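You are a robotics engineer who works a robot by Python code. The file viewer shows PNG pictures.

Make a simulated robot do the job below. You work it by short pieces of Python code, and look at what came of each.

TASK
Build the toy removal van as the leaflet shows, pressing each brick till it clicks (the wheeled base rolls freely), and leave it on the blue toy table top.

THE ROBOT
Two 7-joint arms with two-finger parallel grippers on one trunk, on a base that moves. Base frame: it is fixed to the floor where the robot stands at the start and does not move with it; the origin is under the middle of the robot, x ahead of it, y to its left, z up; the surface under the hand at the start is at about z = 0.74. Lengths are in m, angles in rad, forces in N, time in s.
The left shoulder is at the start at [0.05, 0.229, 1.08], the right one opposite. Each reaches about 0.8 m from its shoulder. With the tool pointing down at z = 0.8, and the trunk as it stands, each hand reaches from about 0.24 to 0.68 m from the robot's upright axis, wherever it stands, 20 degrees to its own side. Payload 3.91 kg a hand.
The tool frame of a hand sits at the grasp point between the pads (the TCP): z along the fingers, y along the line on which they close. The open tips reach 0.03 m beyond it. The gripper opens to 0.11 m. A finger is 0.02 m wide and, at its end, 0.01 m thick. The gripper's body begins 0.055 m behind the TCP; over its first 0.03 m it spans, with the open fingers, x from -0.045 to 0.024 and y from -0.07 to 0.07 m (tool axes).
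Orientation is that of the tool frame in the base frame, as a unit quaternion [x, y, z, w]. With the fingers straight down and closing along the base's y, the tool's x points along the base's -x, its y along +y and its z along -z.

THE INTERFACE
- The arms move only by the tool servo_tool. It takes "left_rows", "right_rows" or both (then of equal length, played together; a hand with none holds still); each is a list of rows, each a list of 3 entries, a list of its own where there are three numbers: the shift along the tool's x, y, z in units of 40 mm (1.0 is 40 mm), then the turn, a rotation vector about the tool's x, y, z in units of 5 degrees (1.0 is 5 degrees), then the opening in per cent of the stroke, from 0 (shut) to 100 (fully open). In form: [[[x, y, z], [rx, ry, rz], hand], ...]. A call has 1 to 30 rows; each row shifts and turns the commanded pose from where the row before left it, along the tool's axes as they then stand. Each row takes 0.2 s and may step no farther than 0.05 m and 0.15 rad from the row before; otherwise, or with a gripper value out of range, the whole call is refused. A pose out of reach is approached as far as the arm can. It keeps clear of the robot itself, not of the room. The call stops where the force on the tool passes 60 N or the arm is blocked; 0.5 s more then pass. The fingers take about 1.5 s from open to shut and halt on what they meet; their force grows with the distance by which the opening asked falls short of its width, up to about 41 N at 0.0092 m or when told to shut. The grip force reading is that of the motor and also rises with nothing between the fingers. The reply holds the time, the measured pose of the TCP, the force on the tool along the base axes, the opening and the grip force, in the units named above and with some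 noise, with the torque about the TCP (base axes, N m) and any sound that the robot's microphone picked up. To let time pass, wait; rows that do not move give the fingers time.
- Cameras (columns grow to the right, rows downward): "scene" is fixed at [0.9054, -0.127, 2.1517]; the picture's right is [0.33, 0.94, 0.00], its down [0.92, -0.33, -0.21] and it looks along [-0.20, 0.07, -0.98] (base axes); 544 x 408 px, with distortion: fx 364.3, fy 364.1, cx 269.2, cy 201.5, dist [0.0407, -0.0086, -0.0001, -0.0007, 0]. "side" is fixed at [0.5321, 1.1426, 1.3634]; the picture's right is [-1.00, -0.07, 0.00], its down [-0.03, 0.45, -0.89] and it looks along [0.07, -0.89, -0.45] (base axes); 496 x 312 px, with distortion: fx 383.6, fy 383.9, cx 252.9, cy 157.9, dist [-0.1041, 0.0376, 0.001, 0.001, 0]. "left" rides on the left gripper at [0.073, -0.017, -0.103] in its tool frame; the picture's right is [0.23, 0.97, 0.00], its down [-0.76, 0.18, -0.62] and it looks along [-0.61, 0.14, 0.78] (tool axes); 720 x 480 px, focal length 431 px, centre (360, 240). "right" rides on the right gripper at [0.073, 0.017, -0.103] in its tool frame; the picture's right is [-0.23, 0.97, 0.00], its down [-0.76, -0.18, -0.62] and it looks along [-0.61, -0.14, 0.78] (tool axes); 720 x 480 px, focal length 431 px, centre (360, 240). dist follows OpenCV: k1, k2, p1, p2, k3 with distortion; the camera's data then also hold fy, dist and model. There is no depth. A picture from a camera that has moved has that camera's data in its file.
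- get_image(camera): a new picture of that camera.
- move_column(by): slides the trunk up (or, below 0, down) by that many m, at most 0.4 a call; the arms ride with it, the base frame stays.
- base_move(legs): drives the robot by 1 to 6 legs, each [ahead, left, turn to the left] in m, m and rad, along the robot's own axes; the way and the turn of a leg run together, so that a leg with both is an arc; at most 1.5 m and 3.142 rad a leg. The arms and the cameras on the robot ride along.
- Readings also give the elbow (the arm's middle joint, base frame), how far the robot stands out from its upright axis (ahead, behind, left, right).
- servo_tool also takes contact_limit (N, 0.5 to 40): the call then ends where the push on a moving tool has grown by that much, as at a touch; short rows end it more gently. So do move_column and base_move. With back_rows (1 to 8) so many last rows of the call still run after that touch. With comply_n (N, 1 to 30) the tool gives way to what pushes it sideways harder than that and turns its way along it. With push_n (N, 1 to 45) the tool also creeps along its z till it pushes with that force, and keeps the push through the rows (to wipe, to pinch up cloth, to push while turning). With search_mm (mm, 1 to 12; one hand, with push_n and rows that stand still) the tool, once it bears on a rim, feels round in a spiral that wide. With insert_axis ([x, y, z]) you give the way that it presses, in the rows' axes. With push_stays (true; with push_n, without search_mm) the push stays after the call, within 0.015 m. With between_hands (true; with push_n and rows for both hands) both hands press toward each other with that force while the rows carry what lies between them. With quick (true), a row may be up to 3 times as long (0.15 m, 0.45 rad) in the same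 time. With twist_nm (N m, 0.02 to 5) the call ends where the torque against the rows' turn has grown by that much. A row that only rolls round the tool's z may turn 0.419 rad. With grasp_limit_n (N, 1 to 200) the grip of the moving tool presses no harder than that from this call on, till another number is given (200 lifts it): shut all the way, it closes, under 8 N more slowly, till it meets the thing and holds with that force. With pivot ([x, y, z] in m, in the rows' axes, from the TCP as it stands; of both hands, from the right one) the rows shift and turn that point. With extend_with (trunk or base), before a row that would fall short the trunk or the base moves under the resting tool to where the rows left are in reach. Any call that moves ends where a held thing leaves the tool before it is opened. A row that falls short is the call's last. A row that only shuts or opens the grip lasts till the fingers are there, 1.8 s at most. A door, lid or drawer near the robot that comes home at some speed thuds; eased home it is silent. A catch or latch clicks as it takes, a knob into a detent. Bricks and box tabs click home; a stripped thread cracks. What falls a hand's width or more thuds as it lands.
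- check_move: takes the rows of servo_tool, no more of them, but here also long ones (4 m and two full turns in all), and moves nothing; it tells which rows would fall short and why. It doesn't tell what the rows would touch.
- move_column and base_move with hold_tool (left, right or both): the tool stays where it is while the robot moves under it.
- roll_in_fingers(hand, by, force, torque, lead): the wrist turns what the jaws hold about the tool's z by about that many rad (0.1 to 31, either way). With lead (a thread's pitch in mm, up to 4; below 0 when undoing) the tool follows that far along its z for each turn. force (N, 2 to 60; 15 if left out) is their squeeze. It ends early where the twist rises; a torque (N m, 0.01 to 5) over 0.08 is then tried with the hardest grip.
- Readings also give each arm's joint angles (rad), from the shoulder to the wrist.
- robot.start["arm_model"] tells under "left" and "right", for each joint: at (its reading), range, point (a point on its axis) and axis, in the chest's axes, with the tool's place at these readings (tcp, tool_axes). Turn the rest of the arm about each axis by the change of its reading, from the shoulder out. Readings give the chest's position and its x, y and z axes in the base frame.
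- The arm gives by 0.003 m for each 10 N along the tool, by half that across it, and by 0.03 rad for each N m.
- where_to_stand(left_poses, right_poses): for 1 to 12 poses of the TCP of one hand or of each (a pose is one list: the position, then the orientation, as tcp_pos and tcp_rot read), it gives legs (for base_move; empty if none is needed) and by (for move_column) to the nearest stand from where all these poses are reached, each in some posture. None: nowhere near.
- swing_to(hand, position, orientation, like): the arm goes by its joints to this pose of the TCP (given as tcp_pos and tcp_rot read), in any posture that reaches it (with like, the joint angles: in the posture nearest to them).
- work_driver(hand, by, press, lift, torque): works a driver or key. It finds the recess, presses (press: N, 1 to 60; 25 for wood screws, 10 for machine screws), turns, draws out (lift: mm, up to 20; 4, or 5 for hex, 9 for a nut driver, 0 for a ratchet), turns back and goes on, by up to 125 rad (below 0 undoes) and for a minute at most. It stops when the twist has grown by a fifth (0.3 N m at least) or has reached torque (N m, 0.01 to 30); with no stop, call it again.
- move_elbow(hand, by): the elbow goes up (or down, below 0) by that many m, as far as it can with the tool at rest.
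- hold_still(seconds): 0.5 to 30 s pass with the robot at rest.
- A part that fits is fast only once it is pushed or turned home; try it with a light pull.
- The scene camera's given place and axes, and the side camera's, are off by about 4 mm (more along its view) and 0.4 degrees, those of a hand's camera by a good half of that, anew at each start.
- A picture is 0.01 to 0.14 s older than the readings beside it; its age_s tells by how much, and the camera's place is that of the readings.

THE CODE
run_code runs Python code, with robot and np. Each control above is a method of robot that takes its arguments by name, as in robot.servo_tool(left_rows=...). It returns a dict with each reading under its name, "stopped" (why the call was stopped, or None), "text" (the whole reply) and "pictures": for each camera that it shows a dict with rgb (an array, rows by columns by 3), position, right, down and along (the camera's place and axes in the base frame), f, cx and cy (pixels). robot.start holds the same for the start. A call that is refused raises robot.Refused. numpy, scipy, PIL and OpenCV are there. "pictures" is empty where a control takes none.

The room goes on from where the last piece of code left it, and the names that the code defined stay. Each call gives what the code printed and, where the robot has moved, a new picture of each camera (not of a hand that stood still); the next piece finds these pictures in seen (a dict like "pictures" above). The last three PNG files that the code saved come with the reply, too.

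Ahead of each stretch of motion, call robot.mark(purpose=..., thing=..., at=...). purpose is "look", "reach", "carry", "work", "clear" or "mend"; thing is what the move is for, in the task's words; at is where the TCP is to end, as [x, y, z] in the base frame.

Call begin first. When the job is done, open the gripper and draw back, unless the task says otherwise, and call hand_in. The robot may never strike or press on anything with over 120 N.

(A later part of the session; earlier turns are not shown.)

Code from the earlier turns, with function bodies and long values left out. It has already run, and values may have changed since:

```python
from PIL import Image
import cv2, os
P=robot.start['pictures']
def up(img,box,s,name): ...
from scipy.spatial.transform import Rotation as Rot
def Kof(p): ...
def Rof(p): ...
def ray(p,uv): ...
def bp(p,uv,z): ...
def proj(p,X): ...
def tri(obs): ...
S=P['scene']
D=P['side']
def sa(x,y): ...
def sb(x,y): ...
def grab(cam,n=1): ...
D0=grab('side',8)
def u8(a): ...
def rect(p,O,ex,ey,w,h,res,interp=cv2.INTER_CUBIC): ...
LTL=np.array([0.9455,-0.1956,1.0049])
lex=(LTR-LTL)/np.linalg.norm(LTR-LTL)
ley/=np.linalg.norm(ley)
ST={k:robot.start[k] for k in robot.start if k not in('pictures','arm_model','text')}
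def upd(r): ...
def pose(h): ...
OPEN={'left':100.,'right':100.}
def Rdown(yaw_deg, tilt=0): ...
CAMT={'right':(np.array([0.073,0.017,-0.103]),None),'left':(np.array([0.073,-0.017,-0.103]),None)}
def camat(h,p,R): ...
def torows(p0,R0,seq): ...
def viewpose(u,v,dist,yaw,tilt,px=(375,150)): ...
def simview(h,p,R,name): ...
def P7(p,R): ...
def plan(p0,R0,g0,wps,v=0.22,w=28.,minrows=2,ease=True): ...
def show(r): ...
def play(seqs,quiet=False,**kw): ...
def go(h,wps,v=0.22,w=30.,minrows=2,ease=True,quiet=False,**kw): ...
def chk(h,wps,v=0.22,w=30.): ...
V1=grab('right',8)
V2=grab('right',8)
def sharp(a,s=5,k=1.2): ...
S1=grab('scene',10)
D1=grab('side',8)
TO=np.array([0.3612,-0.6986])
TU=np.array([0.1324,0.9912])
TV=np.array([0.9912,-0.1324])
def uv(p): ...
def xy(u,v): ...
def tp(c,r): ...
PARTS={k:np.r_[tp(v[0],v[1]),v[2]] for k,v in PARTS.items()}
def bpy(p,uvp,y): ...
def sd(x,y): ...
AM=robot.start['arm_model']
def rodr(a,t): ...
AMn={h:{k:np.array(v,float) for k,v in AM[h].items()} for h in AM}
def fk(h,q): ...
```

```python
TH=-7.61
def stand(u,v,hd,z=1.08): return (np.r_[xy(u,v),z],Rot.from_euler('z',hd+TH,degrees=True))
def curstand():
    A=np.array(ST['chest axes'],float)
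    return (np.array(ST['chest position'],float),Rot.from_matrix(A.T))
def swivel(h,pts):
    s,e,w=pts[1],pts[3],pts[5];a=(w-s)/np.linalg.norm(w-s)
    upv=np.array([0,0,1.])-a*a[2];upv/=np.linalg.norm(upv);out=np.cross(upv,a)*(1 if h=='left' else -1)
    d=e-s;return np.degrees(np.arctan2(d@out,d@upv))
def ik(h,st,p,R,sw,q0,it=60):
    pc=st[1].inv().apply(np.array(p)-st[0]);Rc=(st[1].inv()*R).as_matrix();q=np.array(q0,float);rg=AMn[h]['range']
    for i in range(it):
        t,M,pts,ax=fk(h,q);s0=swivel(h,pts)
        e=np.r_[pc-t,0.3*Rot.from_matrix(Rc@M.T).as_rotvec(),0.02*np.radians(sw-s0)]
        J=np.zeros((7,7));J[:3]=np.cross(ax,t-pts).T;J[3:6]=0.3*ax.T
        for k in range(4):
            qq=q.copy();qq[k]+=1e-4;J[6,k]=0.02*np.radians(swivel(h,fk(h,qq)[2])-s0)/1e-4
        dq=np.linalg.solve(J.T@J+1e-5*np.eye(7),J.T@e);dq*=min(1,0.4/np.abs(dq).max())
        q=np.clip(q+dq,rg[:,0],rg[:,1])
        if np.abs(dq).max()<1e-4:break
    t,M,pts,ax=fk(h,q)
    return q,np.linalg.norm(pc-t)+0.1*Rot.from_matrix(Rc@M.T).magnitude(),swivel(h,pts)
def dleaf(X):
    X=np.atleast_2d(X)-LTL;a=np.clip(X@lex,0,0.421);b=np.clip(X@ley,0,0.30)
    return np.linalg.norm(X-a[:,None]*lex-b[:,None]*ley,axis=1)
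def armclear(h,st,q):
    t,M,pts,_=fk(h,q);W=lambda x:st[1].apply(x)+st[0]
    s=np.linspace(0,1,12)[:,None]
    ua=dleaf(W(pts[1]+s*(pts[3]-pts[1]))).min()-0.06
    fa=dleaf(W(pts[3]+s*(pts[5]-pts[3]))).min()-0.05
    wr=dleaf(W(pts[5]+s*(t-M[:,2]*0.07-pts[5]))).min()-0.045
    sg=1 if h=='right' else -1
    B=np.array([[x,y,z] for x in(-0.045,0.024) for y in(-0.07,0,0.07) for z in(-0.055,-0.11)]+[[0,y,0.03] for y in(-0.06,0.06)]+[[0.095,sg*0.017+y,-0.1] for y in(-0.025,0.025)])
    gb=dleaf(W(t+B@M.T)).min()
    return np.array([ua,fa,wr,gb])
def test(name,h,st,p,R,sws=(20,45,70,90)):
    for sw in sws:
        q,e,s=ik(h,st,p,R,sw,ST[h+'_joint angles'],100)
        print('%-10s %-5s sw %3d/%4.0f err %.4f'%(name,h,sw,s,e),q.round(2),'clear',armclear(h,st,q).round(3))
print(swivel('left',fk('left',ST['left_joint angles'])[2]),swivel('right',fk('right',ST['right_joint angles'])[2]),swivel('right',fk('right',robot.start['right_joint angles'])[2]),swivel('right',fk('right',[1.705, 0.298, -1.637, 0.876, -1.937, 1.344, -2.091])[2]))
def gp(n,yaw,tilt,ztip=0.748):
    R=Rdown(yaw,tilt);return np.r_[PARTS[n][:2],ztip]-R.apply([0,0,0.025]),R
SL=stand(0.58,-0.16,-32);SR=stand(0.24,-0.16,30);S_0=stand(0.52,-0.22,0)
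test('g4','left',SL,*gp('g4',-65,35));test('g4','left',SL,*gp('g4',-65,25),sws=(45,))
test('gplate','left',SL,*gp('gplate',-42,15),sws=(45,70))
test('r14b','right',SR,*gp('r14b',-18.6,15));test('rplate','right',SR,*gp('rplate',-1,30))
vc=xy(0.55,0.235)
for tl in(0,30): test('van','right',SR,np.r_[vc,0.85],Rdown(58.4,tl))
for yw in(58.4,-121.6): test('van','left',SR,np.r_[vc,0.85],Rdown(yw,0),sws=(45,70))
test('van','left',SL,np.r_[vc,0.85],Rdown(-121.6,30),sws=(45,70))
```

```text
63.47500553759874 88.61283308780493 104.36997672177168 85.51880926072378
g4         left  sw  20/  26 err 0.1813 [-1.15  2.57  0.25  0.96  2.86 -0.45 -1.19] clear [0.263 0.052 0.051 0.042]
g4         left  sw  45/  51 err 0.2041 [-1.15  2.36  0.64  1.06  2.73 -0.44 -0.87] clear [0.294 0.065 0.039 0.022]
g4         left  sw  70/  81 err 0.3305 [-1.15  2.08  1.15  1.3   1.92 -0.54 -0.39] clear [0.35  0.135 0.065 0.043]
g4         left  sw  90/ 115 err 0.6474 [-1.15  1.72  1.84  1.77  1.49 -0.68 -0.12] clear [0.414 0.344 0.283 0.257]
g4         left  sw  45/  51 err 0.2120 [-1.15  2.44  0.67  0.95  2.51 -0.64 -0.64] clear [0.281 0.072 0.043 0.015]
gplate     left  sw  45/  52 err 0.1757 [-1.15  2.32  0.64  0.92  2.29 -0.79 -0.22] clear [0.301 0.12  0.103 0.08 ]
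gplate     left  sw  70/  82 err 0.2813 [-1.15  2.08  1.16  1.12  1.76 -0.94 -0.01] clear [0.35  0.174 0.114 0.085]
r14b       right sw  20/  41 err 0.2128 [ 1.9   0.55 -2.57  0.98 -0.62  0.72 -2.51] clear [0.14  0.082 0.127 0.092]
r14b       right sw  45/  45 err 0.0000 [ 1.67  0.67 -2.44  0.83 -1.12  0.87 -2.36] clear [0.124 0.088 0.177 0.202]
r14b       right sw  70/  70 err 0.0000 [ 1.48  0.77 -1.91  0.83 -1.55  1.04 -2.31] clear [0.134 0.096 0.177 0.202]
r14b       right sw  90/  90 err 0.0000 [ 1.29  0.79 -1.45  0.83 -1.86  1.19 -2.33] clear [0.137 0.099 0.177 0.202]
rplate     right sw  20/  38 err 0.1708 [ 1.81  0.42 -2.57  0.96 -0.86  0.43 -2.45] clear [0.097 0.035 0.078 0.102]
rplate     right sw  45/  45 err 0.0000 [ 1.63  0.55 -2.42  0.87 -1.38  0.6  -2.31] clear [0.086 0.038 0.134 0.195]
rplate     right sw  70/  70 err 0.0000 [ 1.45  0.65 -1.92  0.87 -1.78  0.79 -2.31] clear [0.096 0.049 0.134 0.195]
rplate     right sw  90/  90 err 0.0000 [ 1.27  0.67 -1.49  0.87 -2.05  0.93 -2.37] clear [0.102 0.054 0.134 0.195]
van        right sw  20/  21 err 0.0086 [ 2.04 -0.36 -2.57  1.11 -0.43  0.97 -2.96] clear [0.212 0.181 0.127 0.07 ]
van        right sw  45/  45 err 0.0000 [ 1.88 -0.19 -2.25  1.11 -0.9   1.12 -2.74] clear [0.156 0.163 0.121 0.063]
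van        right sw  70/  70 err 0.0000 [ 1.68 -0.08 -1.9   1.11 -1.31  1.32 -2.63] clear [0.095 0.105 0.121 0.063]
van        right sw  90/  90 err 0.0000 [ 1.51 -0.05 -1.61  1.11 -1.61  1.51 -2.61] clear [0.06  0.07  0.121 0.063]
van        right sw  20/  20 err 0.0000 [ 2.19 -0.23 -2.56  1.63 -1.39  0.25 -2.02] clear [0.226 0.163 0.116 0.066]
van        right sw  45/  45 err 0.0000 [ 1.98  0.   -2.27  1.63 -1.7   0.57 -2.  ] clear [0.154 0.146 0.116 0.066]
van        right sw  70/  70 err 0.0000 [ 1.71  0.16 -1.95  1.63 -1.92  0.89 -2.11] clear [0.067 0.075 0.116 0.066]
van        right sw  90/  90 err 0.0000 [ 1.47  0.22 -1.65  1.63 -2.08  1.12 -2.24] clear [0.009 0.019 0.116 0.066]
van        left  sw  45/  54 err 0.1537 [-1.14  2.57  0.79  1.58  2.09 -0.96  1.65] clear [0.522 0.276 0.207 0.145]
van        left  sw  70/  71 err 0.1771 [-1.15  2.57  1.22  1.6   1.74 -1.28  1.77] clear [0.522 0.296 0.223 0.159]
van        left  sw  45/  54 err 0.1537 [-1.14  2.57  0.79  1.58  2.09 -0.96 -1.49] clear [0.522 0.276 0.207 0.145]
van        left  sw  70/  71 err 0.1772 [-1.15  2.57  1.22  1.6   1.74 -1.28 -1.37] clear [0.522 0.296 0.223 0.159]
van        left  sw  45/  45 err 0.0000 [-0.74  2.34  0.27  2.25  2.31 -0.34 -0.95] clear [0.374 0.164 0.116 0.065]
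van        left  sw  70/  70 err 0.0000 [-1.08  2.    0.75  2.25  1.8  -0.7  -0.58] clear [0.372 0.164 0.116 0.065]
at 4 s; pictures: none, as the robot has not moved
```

```python
for V in (V1,V2):
    p,R=V['pose'];print(R.inv().apply(V['position']-p), R.inv().apply(Rof(V)).round(4).tolist())
for i in range(3):
    c=robot.get_image(camera='right')['pictures']['right'];print(c['position'],c['right'],c['along'],c['age_s'])
for i in range(3):
    c=robot.get_image(camera='left')['pictures']['left'];print(c['position'],c['right'],c['along'],c['age_s'])
QL=np.array([1.6,0.4,1.9,1.5,-1.9,-1.3,0.5])
test2=lambda n,h,st,p,R,sws=(45,70,90):[print('%-8s sw %3d'%(n,sw),(lambda q,e,s:(q.round(2),round(e,4),armclear(h,st,q).round(3)))(*ik(h,st,p,R,sw,QL if h=='left' else ST['right_joint angles'],100))) for sw in sws]
test2('g4','left',SL,*gp('g4',-65,35));test2('g4','left',SL,*gp('g4',-65,25))
test2('gplate','left',SL,*gp('gplate',-42,15))
test2('van','left',SR,np.r_[vc,0.85],Rdown(58.4,0))
test2('van','left',SL,np.r_[vc,0.85],Rdown(-121.6,30))
test2('g1','left',S_0,*gp('g1',-9,0))
test2('r1','left',S_0,*gp('r1',-33,0))
test2('van','left',S_0,np.r_[vc,0.80],Rdown(-31.6,0))
test2('van','right',S_0,np.r_[vc,0.78],Rdown(-121.6,0))
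ph=np.array([0.497,-0.475,0.87]);Rh=Rdown(-95.5)
print(chk('right',[(ph,Rh,85)]))
```

```text
[ 0.0741  0.0167 -0.1016] [[-0.2291, 0.9734, -0.0013], [-0.7611, -0.18, -0.6231], [-0.6068, -0.1418, 0.7821]]
[ 0.0722  0.0184 -0.1033] [[-0.2272, 0.9738, -0.0007], [-0.761, -0.178, -0.6238], [-0.6076, -0.1412, 0.7816]]
[ 0.4937 -0.287   1.0232] [0.6539 0.7459 0.1264] [ 0.7347 -0.5863 -0.3412] 0.055
[ 0.4937 -0.287   1.0232] [0.6539 0.7459 0.1264] [ 0.7347 -0.5863 -0.3412] 0.055
[ 0.4937 -0.287   1.0232] [0.6539 0.7459 0.1264] [ 0.7347 -0.5863 -0.3412] 0.055
[0.2815 0.2019 1.1451] [-0.2285  0.9735 -0.0011] [ 0.6099  0.1423 -0.7795] 0.032
[0.2815 0.2019 1.1451] [-0.2285  0.9735 -0.0011] [ 0.6099  0.1423 -0.7795] 0.032
[0.2815 0.2019 1.1451] [-0.2285  0.9735 -0.0011] [ 0.6099  0.1423 -0.7795] 0.032
g4       sw  45 (array([ 2.28,  0.71,  2.57,  1.6 , -2.86, -0.04, -0.74]), np.float64(0.4624), array([0.349, 0.249, 0.25 , 0.226]))
g4       sw  70 (array([ 2.51,  1.01,  2.57,  1.78, -1.24,  0.6 , -3.  ]), np.float64(0.5743), array([0.412, 0.257, 0.26 , 0.222]))
g4       sw  90 (array([ 2.6 ,  1.17,  2.57,  1.86, -1.32,  0.86, -3.  ]), np.float64(0.6241), array([0.421, 0.243, 0.248, 0.216]))
g4       sw  45 (array([ 2.24,  0.6 ,  2.57,  1.55, -2.86, -0.06, -0.36]), np.float64(0.4653), array([0.329, 0.23 , 0.234, 0.209]))
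g4       sw  70 (array([ 2.52,  0.91,  2.57,  1.74, -1.14,  0.87, -3.  ]), np.float64(0.6117), array([0.409, 0.257, 0.262, 0.241]))
g4       sw  90 (array([ 2.58,  1.04,  2.57,  1.81, -1.18,  1.13, -3.  ]), np.float64(0.6668), array([0.419, 0.251, 0.256, 0.24 ]))
gplate   sw  45 (array([ 2.23,  0.75,  2.57,  1.46, -2.86, -0.09,  0.43]), np.float64(0.4444), array([0.343, 0.27 , 0.275, 0.223]))
gplate   sw  70 (array([ 2.27,  0.79,  2.57,  1.5 , -2.86, -0.01,  0.68]), np.float64(0.4812), array([0.355, 0.273, 0.278, 0.233]))
gplate   sw  90 (array([ 2.59,  1.14,  2.57,  1.63, -1.27,  1.35, -2.86]), np.float64(0.614), array([0.42 , 0.282, 0.287, 0.287]))
van      sw  45 (array([ 2.78,  0.13,  2.57,  2.43, -0.4 ,  0.96, -0.5 ]), np.float64(0.713), array([0.522, 0.527, 0.529, 0.49 ]))
van      sw  70 (array([ 2.68,  0.25,  2.57,  2.32, -0.35,  1.25, -0.41]), np.float64(0.7441), array([0.522, 0.522, 0.527, 0.501]))
van      sw  90 (array([ 2.59,  0.33,  2.57,  2.23, -0.33,  1.48, -0.36]), np.float64(0.7657), array([0.522, 0.519, 0.524, 0.512]))
van      sw  45 (array([ 2.62,  0.6 ,  2.57,  2.37, -2.86, -0.33,  3.  ]), np.float64(0.2754), array([0.418, 0.242, 0.191, 0.166]))
van      sw  70 (array([ 2.64,  0.69,  2.57,  2.41, -2.86, -0.21,  3.  ]), np.float64(0.2689), array([0.422, 0.246, 0.19 , 0.161]))
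van      sw  90 (array([ 2.64,  0.73,  2.57,  2.42, -2.86, -0.17,  3.  ]), np.float64(0.2668), array([0.422, 0.247, 0.189, 0.16 ]))
g1       sw  45 (array([ 2.58,  0.42,  2.57,  2.51, -1.55,  0.77, -1.33]), np.float64(0.4751), array([0.576, 0.473, 0.478, 0.484]))
g1       sw  70 (array([ 2.56,  0.52,  2.57,  2.51, -1.34,  1.08, -1.22]), np.float64(0.5537), array([0.576, 0.473, 0.478, 0.516]))
g1       sw  90 (array([ 2.49,  0.31,  2.57,  2.51, -0.73,  1.25, -0.82]), np.float64(0.654), array([0.576, 0.469, 0.474, 0.523]))
r1       sw  45 (array([ 2.53,  0.67,  2.57,  2.51, -1.64,  0.66, -2.2 ]), np.float64(0.3201), array([0.576, 0.475, 0.48 , 0.469]))
r1       sw  70 (array([ 2.57,  0.9 ,  2.57,  2.51, -1.56,  0.96, -2.26]), np.float64(0.3694), array([0.576, 0.474, 0.479, 0.489]))
r1       sw  90 (array([ 2.59,  1.02,  2.57,  2.51, -1.45,  1.18, -2.27]), np.float64(0.4153), array([0.576, 0.471, 0.476, 0.505]))
van      sw  45 (array([ 2.77,  0.02,  2.57,  2.51, -0.51,  1.04, -0.79]), np.float64(0.8229), array([0.576, 0.483, 0.488, 0.47 ]))
van      sw  70 (array([ 2.63,  0.1 ,  2.57,  2.39, -0.29,  1.22, -0.98]), np.float64(0.8045), array([0.576, 0.463, 0.468, 0.452]))
van      sw  90 (array([ 2.65,  0.45,  2.57,  2.51, -0.84,  0.66,  3.  ]), np.float64(0.5582), array([0.576, 0.475, 0.48 , 0.479]))
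van      sw  45 (array([ 1.84, -0.08, -2.32,  1.4 , -1.07,  0.9 ,  0.04]), np.float64(0.0), array([0.226, 0.141, 0.085, 0.03 ]))
van      sw  70 (array([ 1.61,  0.07, -1.98,  1.4 , -1.45,  1.17,  0.14]), np.float64(0.0), array([0.17 , 0.141, 0.085, 0.03 ]))
van      sw  90 (array([ 1.4 ,  0.13, -1.69,  1.4 , -1.72,  1.4 ,  0.14]), np.float64(0.0), array([0.138, 0.141, 0.085, 0.03 ]))
every row is in reach
at 4 s; pictures: scene, side
```

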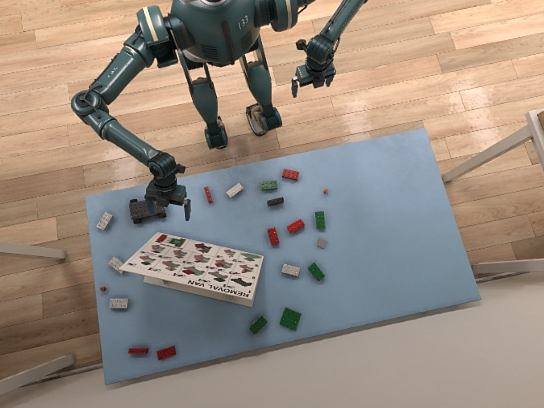

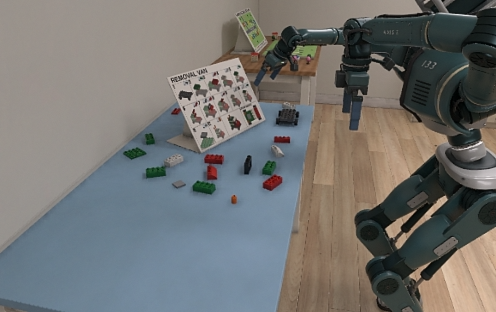

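```python
def sync(h):
    c=robot.get_image(camera=h)['pictures'][h]
    t,A=CAMT[h];R=Rot.from_matrix(Rof(c).T@A);p=c['position']-R.apply(t)
    ST[h+'_tcp_pos']=p;ST[h+'_tcp_rot']=R.as_quat();return p,R
print(sync('right')[0])
robot.mark(purpose='reach',thing='wheeled base',at=list(map(float,ph)))
r=go('right',[(ph,Rh,85)])
print(sync('right')[0],r['right_elbow'],r['right_joint angles'])
B1=grab('right',6)
up(u8(B1['rgb']*1.5),(150,0,600,300),3,'a.png')
qr=np.array(robot.start['right_joint angles'])
for s in ([1,1,1,1,1,1,1],[1,1,-1,1,-1,1,-1],[1,1,1,1,1,-1,1],[1,1,-1,1,-1,-1,-1]):
    t,M,pts,_=fk('left',qr*s);print(s,t,M[:,2],pts[3])
```

```text
[ 0.5864 -0.3589  0.974 ]
t=7.0 stopped=None
  left [0.3553 0.2176 1.042 ] z [ 0.004 -0.004 -1.   ] yaw 0.1 F [-0.2, 0.4, 0.0] T [-0.04, -0.05, -0.01] w 0.1099 g 0.0
  right [ 0.4971 -0.4771  0.8713] z [ 0.004  0.004 -1.   ] yaw -95.8 F [-0.4, -0.4, -0.7] T [0.03, -0.01, 0.01] w 0.0941 g 0.1
  > right joints allow a turn about the tool's z of: [4.189, -1.571]
[ 0.4967 -0.4757  0.8703] [0.1951, -0.5036, 1.0768] [1.548, 1.145, -1.604, 1.295, -1.562, 1.513, -1.318]
[1, 1, 1, 1, 1, 1, 1] [ 0.4048  0.097  -0.0238] [ 0.0013 -0.0014 -1.    ] [0.3306 0.3575 0.0348]
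[1, 1, -1, 1, -1, 1, -1] [ 0.1445  0.5931 -0.0483] [ 0.0402 -0.0756 -0.9963] [0.3138 0.3896 0.0333]
[1, 1, 1, 1, 1, -1, 1] [0.3747 0.2405 0.2876] [-0.1566  0.7534  0.6386] [0.3306 0.3575 0.0348]
[1, 1, -1, 1, -1, -1, -1] [0.2325 0.5115 0.2742] [ 0.5037 -0.5051  0.7009] [0.3138 0.3896 0.0333]
at 7 s; pictures: scene, right, side, a.png
```

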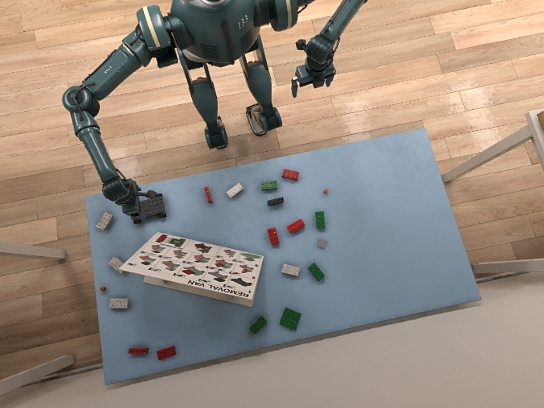

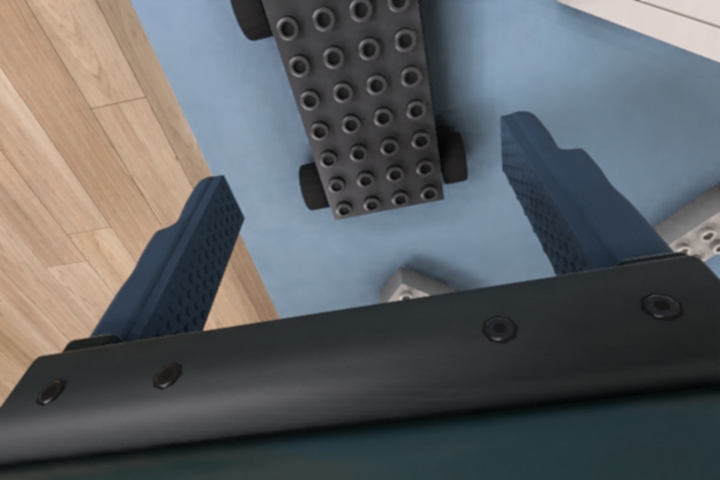

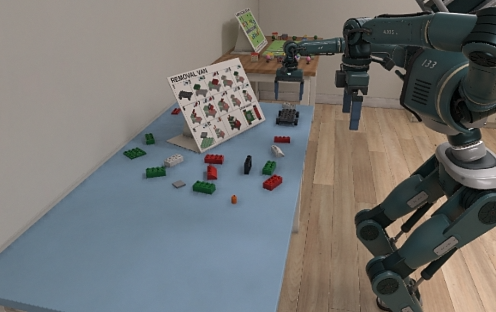

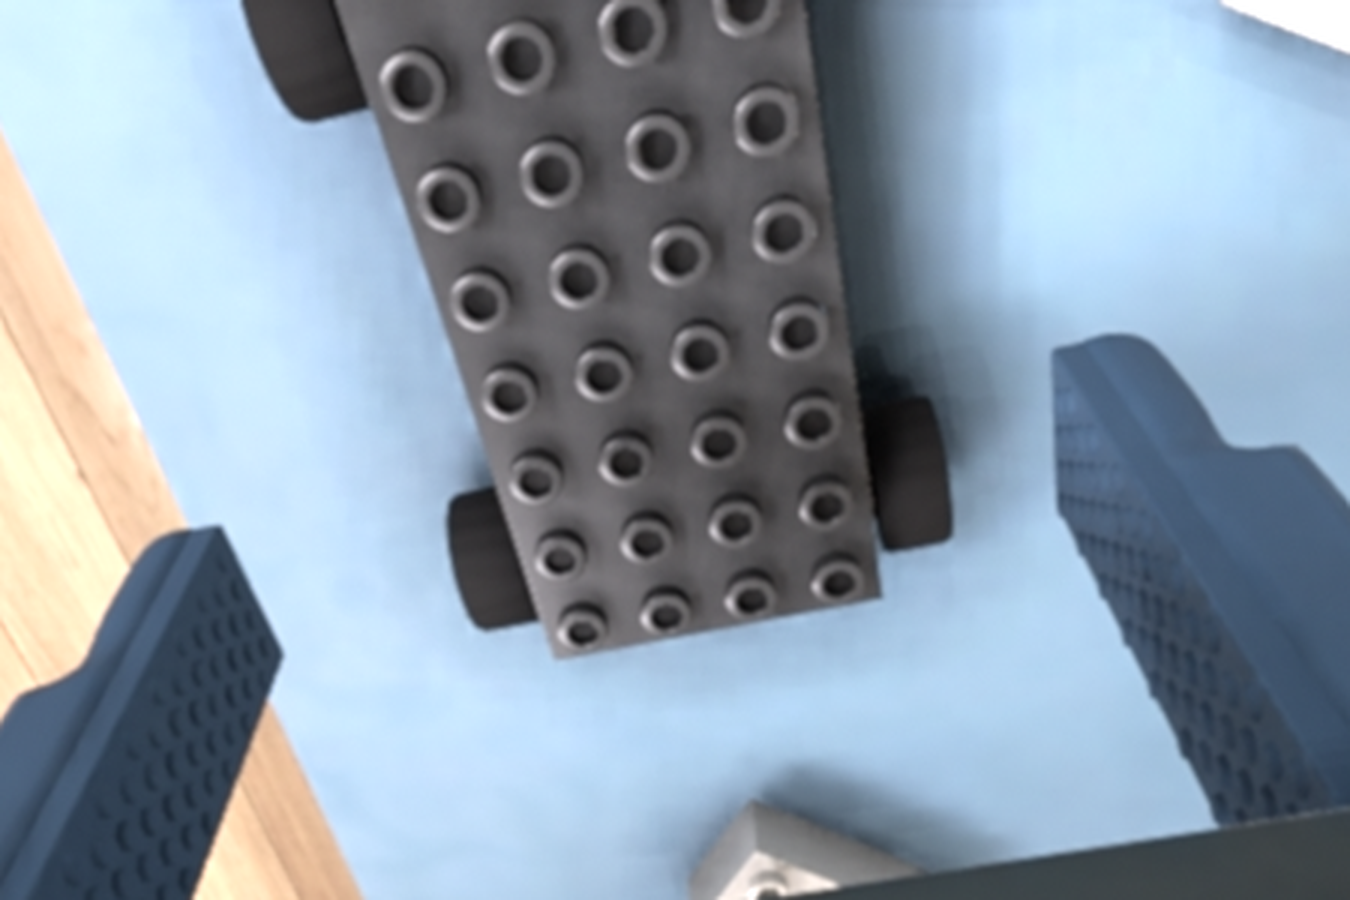

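```python
from scipy.optimize import least_squares
rowsB=[[(581,627),(665,610),(750,595),(837,577)],[(560,553),(646,536),(735,519),(826,501)],[(536,476),(625,457),(718,438),(812,418)],[(510,391),(603,370),(699,349),(799,327)],[(481,298),(579,275),(680,252),(784,228)],[(448,197),(551,172),(658,145),(767,119)],[(413,85),(521,57),(632,29)]]
G=[];U=[]
for i,rw in enumerate(rowsB):
    for j,(a,b) in enumerate(rw): G.append((3.5-i,j-1.5));U.append((150+a/3-.5,b/3-.5))
G=np.array(G);U=np.array(U)
def gridX(x,G,pitch=0.016):
    R=Rot.from_euler('zyx',[x[3],x[4] if len(x)>4 else 0,x[5] if len(x)>5 else 0],degrees=True)
    return R.apply(np.c_[G*pitch,np.zeros(len(G))])+x[:3]
for x0 in ([0.495,-0.48,0.775,-95],[0.495,-0.48,0.775,-95,0,0]):
    s=least_squares(lambda x:(proj(B1,gridX(x,G))-U).ravel(),x0);print(s.x,np.sqrt(np.mean(s.fun**2)))
xb=least_squares(lambda x:(proj(B1,gridX(x,G))-U).ravel(),[0.495,-0.48,0.775,-95]).x
def over(p,X,box,s,name,gain=1.5,lines=()):
    x0,y0,x1,y1=box;im=cv2.resize(u8(p['rgb'][y0:y1,x0:x1]*gain),None,fx=s,fy=s,interpolation=cv2.INTER_CUBIC)
    f=lambda Q:((proj(p,Q).reshape(-1,2)+.5-[x0,y0])*s-.5)
    if X is not None:
        for a in f(X): cv2.circle(im,(int(round(a[0]*16)),int(round(a[1]*16))),20,(255,255,0),-1,cv2.LINE_AA,4)
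    for L in lines: cv2.polylines(im,[np.round(f(L)*16).astype(np.int32)],False,(0,255,255),1,cv2.LINE_AA,4)
    Image.fromarray(im).save(name)
GA=np.array([(3.5-i,j-1.5) for i in range(8) for j in range(4)])
over(P['right'],gridX(xb,GA),(0,120,140,250),8,'a.png',2)
over(D0,gridX(xb,GA),(265,95,310,135),20,'b.png',2)
QL=np.array([1.6,0.4,-1.9,1.5,1.8,-1.3,0.5])
test2('g4','left',SL,*gp('g4',-65,35));test2('g4','left',SL,*gp('g4',-65,25))
test2('gplate','left',SL,*gp('gplate',-42,15))
test2('van','left',SR,np.r_[vc,0.85],Rdown(58.4,0))
test2('van','left',SL,np.r_[vc,0.85],Rdown(-121.6,30))
test2('g1','left',S_0,*gp('g1',-9,0))
test2('r1','left',S_0,*gp('r1',-33,0))
test2('van','left',S_0,np.r_[vc,0.80],Rdown(-31.6,0))
```

```text
[  0.4968  -0.4785   0.7723 -95.7858] 0.314171998684594
[  0.4968  -0.4783   0.773  -95.7833  -0.5161   0.503 ] 0.2844121656125483
g4       sw  45 (array([ 1.62,  0.71, -2.43,  0.88,  2.77, -0.51, -0.92]), np.float64(0.0), array([0.227, 0.048, 0.058, 0.064]))
g4       sw  70 (array([ 1.41,  0.81, -1.88,  0.88,  2.15, -0.63, -0.65]), np.float64(0.0), array([0.232, 0.05 , 0.058, 0.064]))
g4       sw  90 (array([ 1.2 ,  0.83, -1.41,  0.88,  1.77, -0.77, -0.56]), np.float64(0.0), array([0.226, 0.051, 0.058, 0.064]))
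g4       sw  45 (array([ 1.59,  0.62, -2.4 ,  0.72,  2.58, -0.73, -0.73]), np.float64(0.0), array([0.204, 0.03 , 0.048, 0.067]))
g4       sw  70 (array([ 1.43,  0.7 , -1.89,  0.72,  2.06, -0.84, -0.58]), np.float64(0.0), array([0.205, 0.033, 0.048, 0.067]))
g4       sw  90 (array([ 1.28,  0.71, -1.46,  0.72,  1.7 , -0.96, -0.53]), np.float64(0.0), array([0.199, 0.034, 0.048, 0.067]))
gplate   sw  45 (array([ 1.65,  0.76, -2.43,  0.77,  2.33, -0.84, -0.28]), np.float64(0.0), array([0.242, 0.098, 0.107, 0.096]))
gplate   sw  70 (array([ 1.46,  0.85, -1.88,  0.77,  1.86, -0.98, -0.18]), np.float64(0.0), array([0.245, 0.099, 0.107, 0.096]))
gplate   sw  90 (array([ 1.26,  0.86, -1.41,  0.77,  1.53, -1.11, -0.16]), np.float64(0.0), array([0.239, 0.1  , 0.107, 0.096]))
van      sw  45 (array([ 2.  ,  0.18, -2.34,  1.49,  2.14, -0.99,  1.59]), np.float64(0.0), array([0.467, 0.177, 0.121, 0.063]))
van      sw  70 (array([ 1.75,  0.34, -1.95,  1.49,  1.77, -1.27,  1.71]), np.float64(0.0), array([0.458, 0.177, 0.121, 0.063]))
van      sw  90 (array([ 1.5 ,  0.39, -1.6 ,  1.49,  1.51, -1.51,  1.73]), np.float64(0.0), array([0.434, 0.177, 0.121, 0.063]))
van      sw  45 (array([ 2.53,  0.81, -2.57,  2.35,  2.32, -0.31, -0.97]), np.float64(0.1899), array([0.403, 0.232, 0.184, 0.145]))
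van      sw  70 (array([ 2.06,  1.14, -2.39,  2.25,  1.8 , -0.7 , -0.58]), np.float64(0.0), array([0.372, 0.164, 0.116, 0.065]))
van      sw  90 (array([ 1.24,  1.26, -1.45,  2.25,  1.62, -1.01, -0.52]), np.float64(0.0), array([0.356, 0.164, 0.116, 0.065]))
g1       sw  45 (array([ 2.06,  0.56, -2.57,  2.24,  1.45, -0.72,  1.48]), np.float64(0.0311), array([0.509, 0.295, 0.237, 0.216]))
g1       sw  70 (array([ 1.72,  0.85, -2.2 ,  2.23,  1.32, -1.11,  1.38]), np.float64(0.0), array([0.521, 0.295, 0.244, 0.22 ]))
g1       sw  90 (array([ 1.25,  0.96, -1.66,  2.23,  1.21, -1.41,  1.28]), np.float64(0.0), array([0.513, 0.295, 0.244, 0.22 ]))
r1       sw  45 (array([ 2.45,  0.86, -2.57,  2.47,  1.33, -0.7 ,  0.86]), np.float64(0.2325), array([0.576, 0.391, 0.298, 0.248]))
r1       sw  70 (array([ 1.87,  1.22, -2.39,  2.31,  1.27, -1.11,  0.68]), np.float64(0.0), array([0.576, 0.35 , 0.305, 0.302]))
r1       sw  90 (array([ 0.82,  1.3 , -1.23,  2.31,  1.17, -1.42,  0.56]), np.float64(0.0), array([0.576, 0.35 , 0.305, 0.302]))
van      sw  45 (array([ 1.92,  0.09, -2.34,  1.57,  2.03, -0.88,  0.75]), np.float64(0.0), array([0.395, 0.151, 0.096, 0.093]))
van      sw  70 (array([ 1.67,  0.26, -1.98,  1.57,  1.67, -1.18,  0.85]), np.float64(0.0), array([0.373, 0.151, 0.096, 0.093]))
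van      sw  90 (array([ 1.42,  0.32, -1.66,  1.57,  1.43, -1.43,  0.85]), np.float64(0.0), array([0.353, 0.151, 0.096, 0.093]))
at 7 s; pictures: a.png, b.png
```

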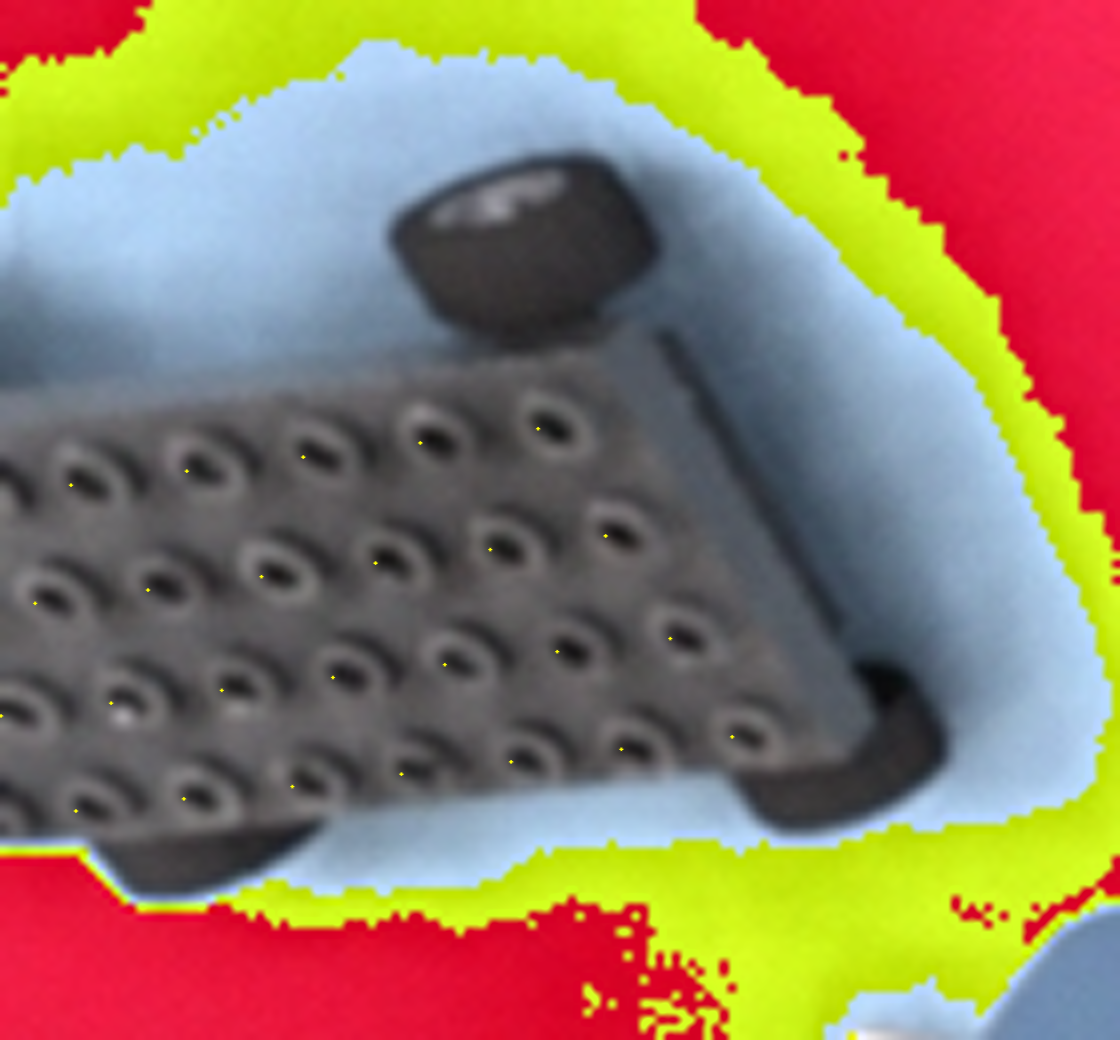

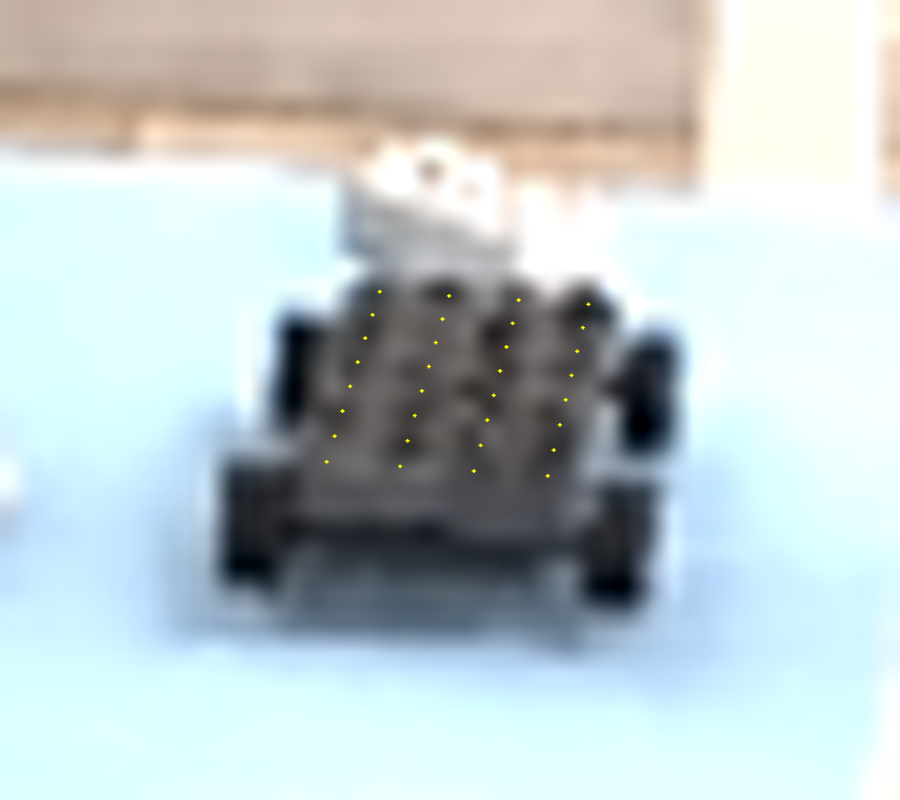

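```python
def L3(p): return [float(x) for x in p]
def grip(h,g,**kw):
    r=upd(robot.servo_tool(**{h+'_rows':[[[0,0,0],[0,0,0],float(g)]]},**kw));OPEN[h]=g;return r
pg=np.array([xb[0],xb[1],0.786]);Rg=Rdown(xb[3])
robot.mark(purpose='reach',thing='wheeled base',at=L3(pg))
r=go('right',[(pg,Rg,75)],v=0.12)
print(sync('right')[0])
B2=grab('right',6)
over(B2,gridX(xb,GA),(150,0,600,330),3,'a.png',1.5)
```

```text
t=8.7 stopped=None
  left [0.3554 0.2177 1.0419] z [ 0.002 -0.004 -1.   ] yaw 0.1 F [0.7, 1.1, -0.3] T [-0.04, 0.0, -0.01] w 0.1099 g 0.1
  right [ 0.4959 -0.4781  0.7853] z [-0.001  0.001 -1.   ] yaw -96.0 F [0.3, -0.5, 0.9] T [0.0, -0.02, 0.0] w 0.0826 g 0.0
  > right joints allow a turn about the tool's z of: [4.363, -1.571]
[ 0.4974 -0.4789  0.7858]
at 9 s; pictures: scene, right, side, a.png
```

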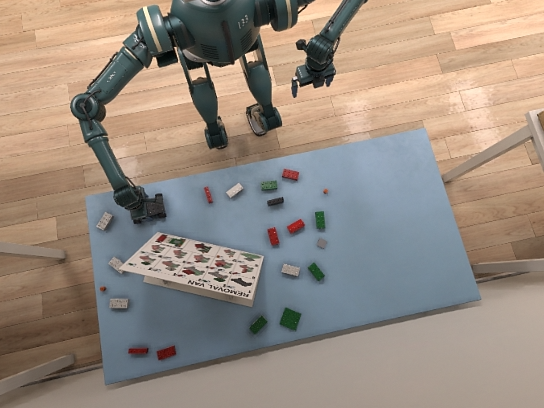

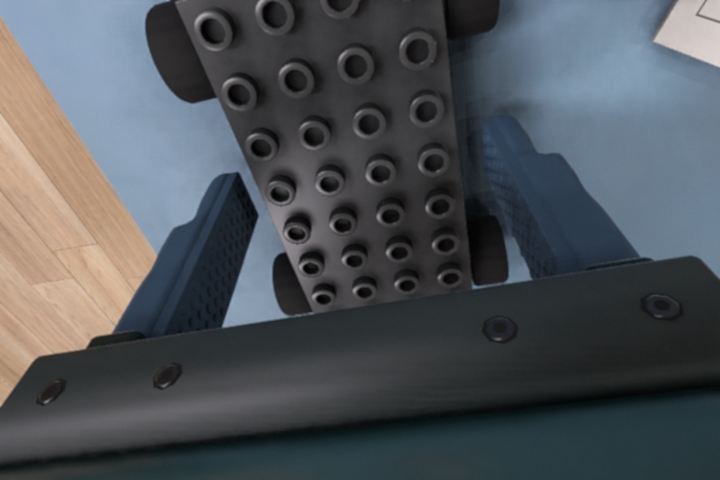

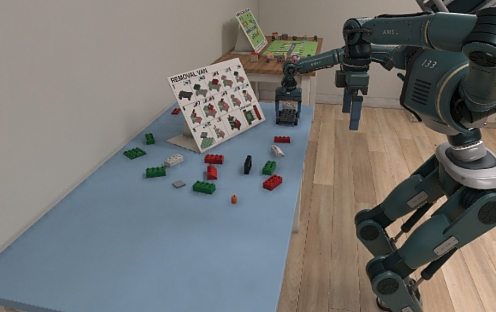

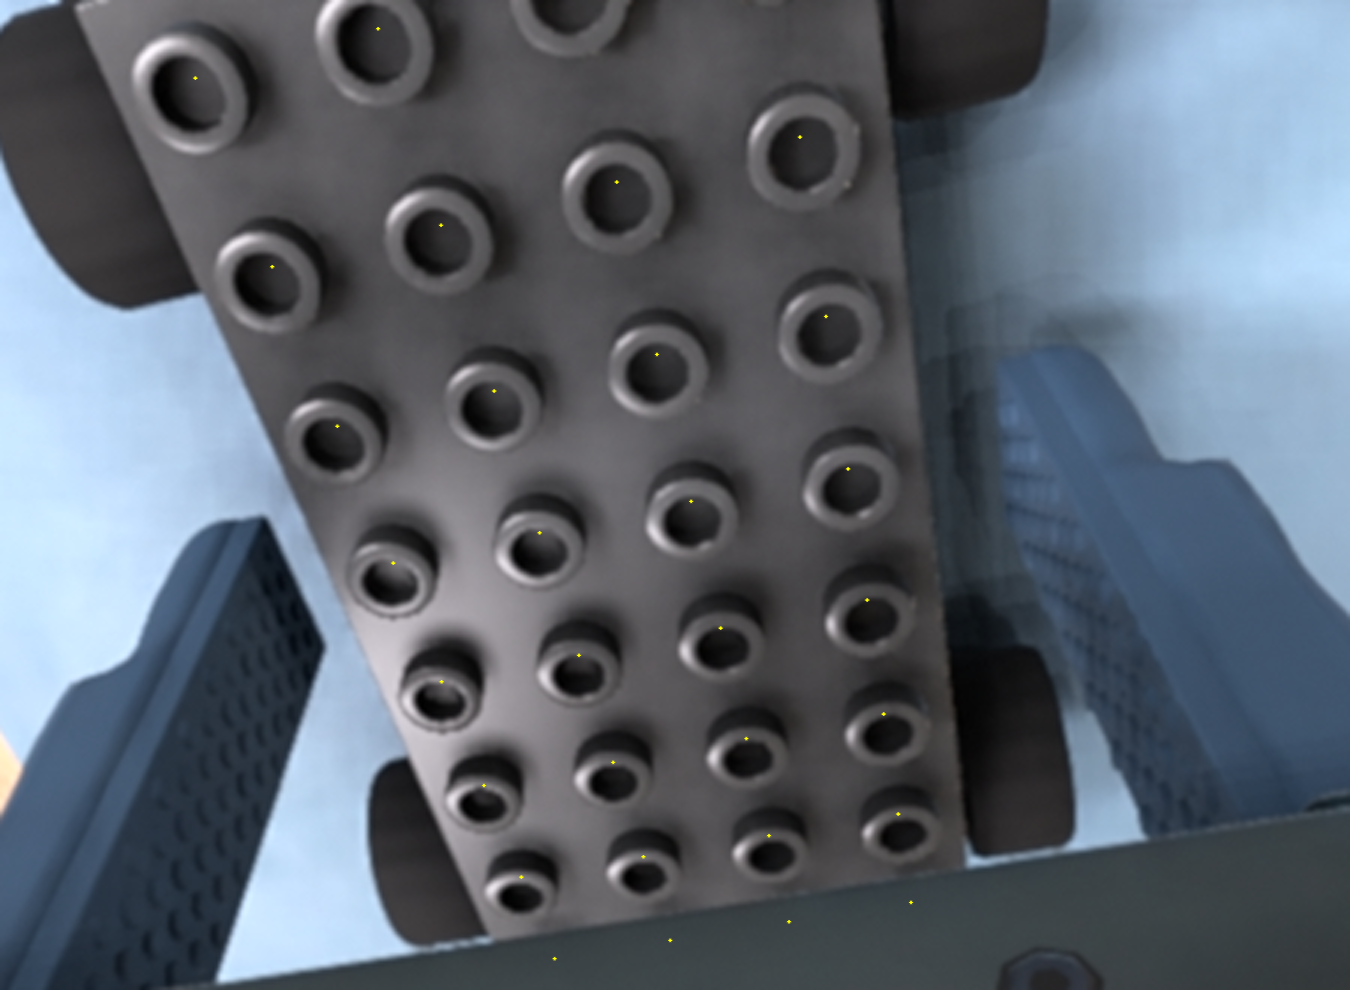

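```python
from scipy import ndimage as ndi
def gray(p):
    if 'g' not in p: p['g']=np.log(p['rgb'].astype(np.float32).mean(2)+8)
    return p['g']
def fproj(p,X):
    if '_R' not in p: p['_R']=Rof(p)
    c=(X-p['position'])@p['_R'].T
    return np.stack([c[...,0]/c[...,2]*p['f']+p['cx'],c[...,1]/c[...,2]*p['f']+p['cy']],-1)
def patch(p,C,ex,ey,half,res,img=None):
    a=np.arange(-half,half+res/2,res);X=C+a[None,:,None]*ex+a[:,None,None]*ey
    u=fproj(p,X).astype(np.float32)
    return cv2.remap(gray(p) if img is None else img,u[...,0],u[...,1],cv2.INTER_CUBIC,borderMode=cv2.BORDER_REPLICATE)
RES=0.0002
def ringk(ri=0.0031,ro=0.0047,sg=0.0004,wo=0.6):
    a=np.arange(-30,31)*RES;r=np.hypot(*np.meshgrid(a,a))
    d=lambda r0:(r-r0)*np.exp(-0.5*((r-r0)/sg)**2)/np.maximum(r,1e-3)
    k=d(ri)-wo*d(ro);return (k/np.abs(k).sum()).astype(np.float32)
RK=ringk()
def findring(p,C,ex,ey,srch=0.003,K=None):
    K=RK if K is None else K
    n=int(round(srch/RES));im=patch(p,C,ex,ey,(30+n)*RES,RES)
    s=cv2.matchTemplate(im-im.mean(),K,cv2.TM_CCORR);i,j=np.unravel_index(s.argmax(),s.shape)
    if min(i,j)==0 or max(i,j)==2*n: return None,0
    di=0.5*(s[i-1,j]-s[i+1,j])/(s[i-1,j]-2*s[i,j]+s[i+1,j]);dj=0.5*(s[i,j-1]-s[i,j+1])/(s[i,j-1]-2*s[i,j]+s[i,j+1])
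    return fproj(p,C+(j+dj-n)*RES*ex+(i+di-n)*RES*ey),float(s[i,j])
def bodyline(h,u): return (372-0.165*u) if h=='right' else (262+0.155*u)
def inview(h,uvp,m=14): return m<uvp[0]<720-m and m<uvp[1]<bodyline(h,uvp[0])-m-8
ex0,ey0=np.array([1.,0,0]),np.array([0,1.,0])
R0=dict(P['right'])
OBS=[]
for nm,p,m in(('start',R0,6),('B1',B1,14),('B2',B2,16)):
    g=[];u=[]
    for gg,X in zip(GA,gridX(xb,GA)):
        if not inview('right',fproj(p,X),m): continue
        a,s=findring(p,X,ex0,ey0,0.004)
        if a is not None: g.append(gg);u.append(a)
    g=np.array(g);u=np.array(u);OBS.append((p,g,u))
    for x0 in (list(xb),list(xb)+[0,0]):
        s=least_squares(lambda x:(fproj(p,gridX(x,g))-u).ravel(),x0,loss='soft_l1',f_scale=0.5);print(nm,len(g),s.x,np.sqrt(np.mean(s.fun**2)))
# radial profile
pr=np.mean([patch(B2,bp(B2,u,xb[2]),ex0,ey0,0.007,0.00002) for u in OBS[2][2][12:]],0)
Image.fromarray(u8((pr-pr.min())/np.ptp(pr)*255)).save('a.png')
up(u8(B2['rgb']*1.6),(190,140,290,260),8,'b.png');up(u8(B1['rgb']*1.6),(470,90,570,210),8,'c.png')
```

```text
start 23 [  0.4978  -0.4776   0.771  -95.7681] 0.1728159982436572
start 23 [  0.497   -0.4758   0.7727 -95.6555  -0.4338   0.5508] 0.13174959783798249
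B1 26 [  0.4968  -0.4785   0.7743 -95.7479] 0.15347969806751793
B1 26 [  0.4967  -0.4786   0.7742 -95.6594  -0.8325  -0.153 ] 0.06868897417199897
B2 25 [  0.4967  -0.4791   0.7752 -95.7732] 0.28479270599788065
B2 25 [  0.4966  -0.4792   0.7751 -95.6701  -0.3985  -0.4478] 0.15087660796495103
at 9 s; pictures: a.png, b.png, c.png
```

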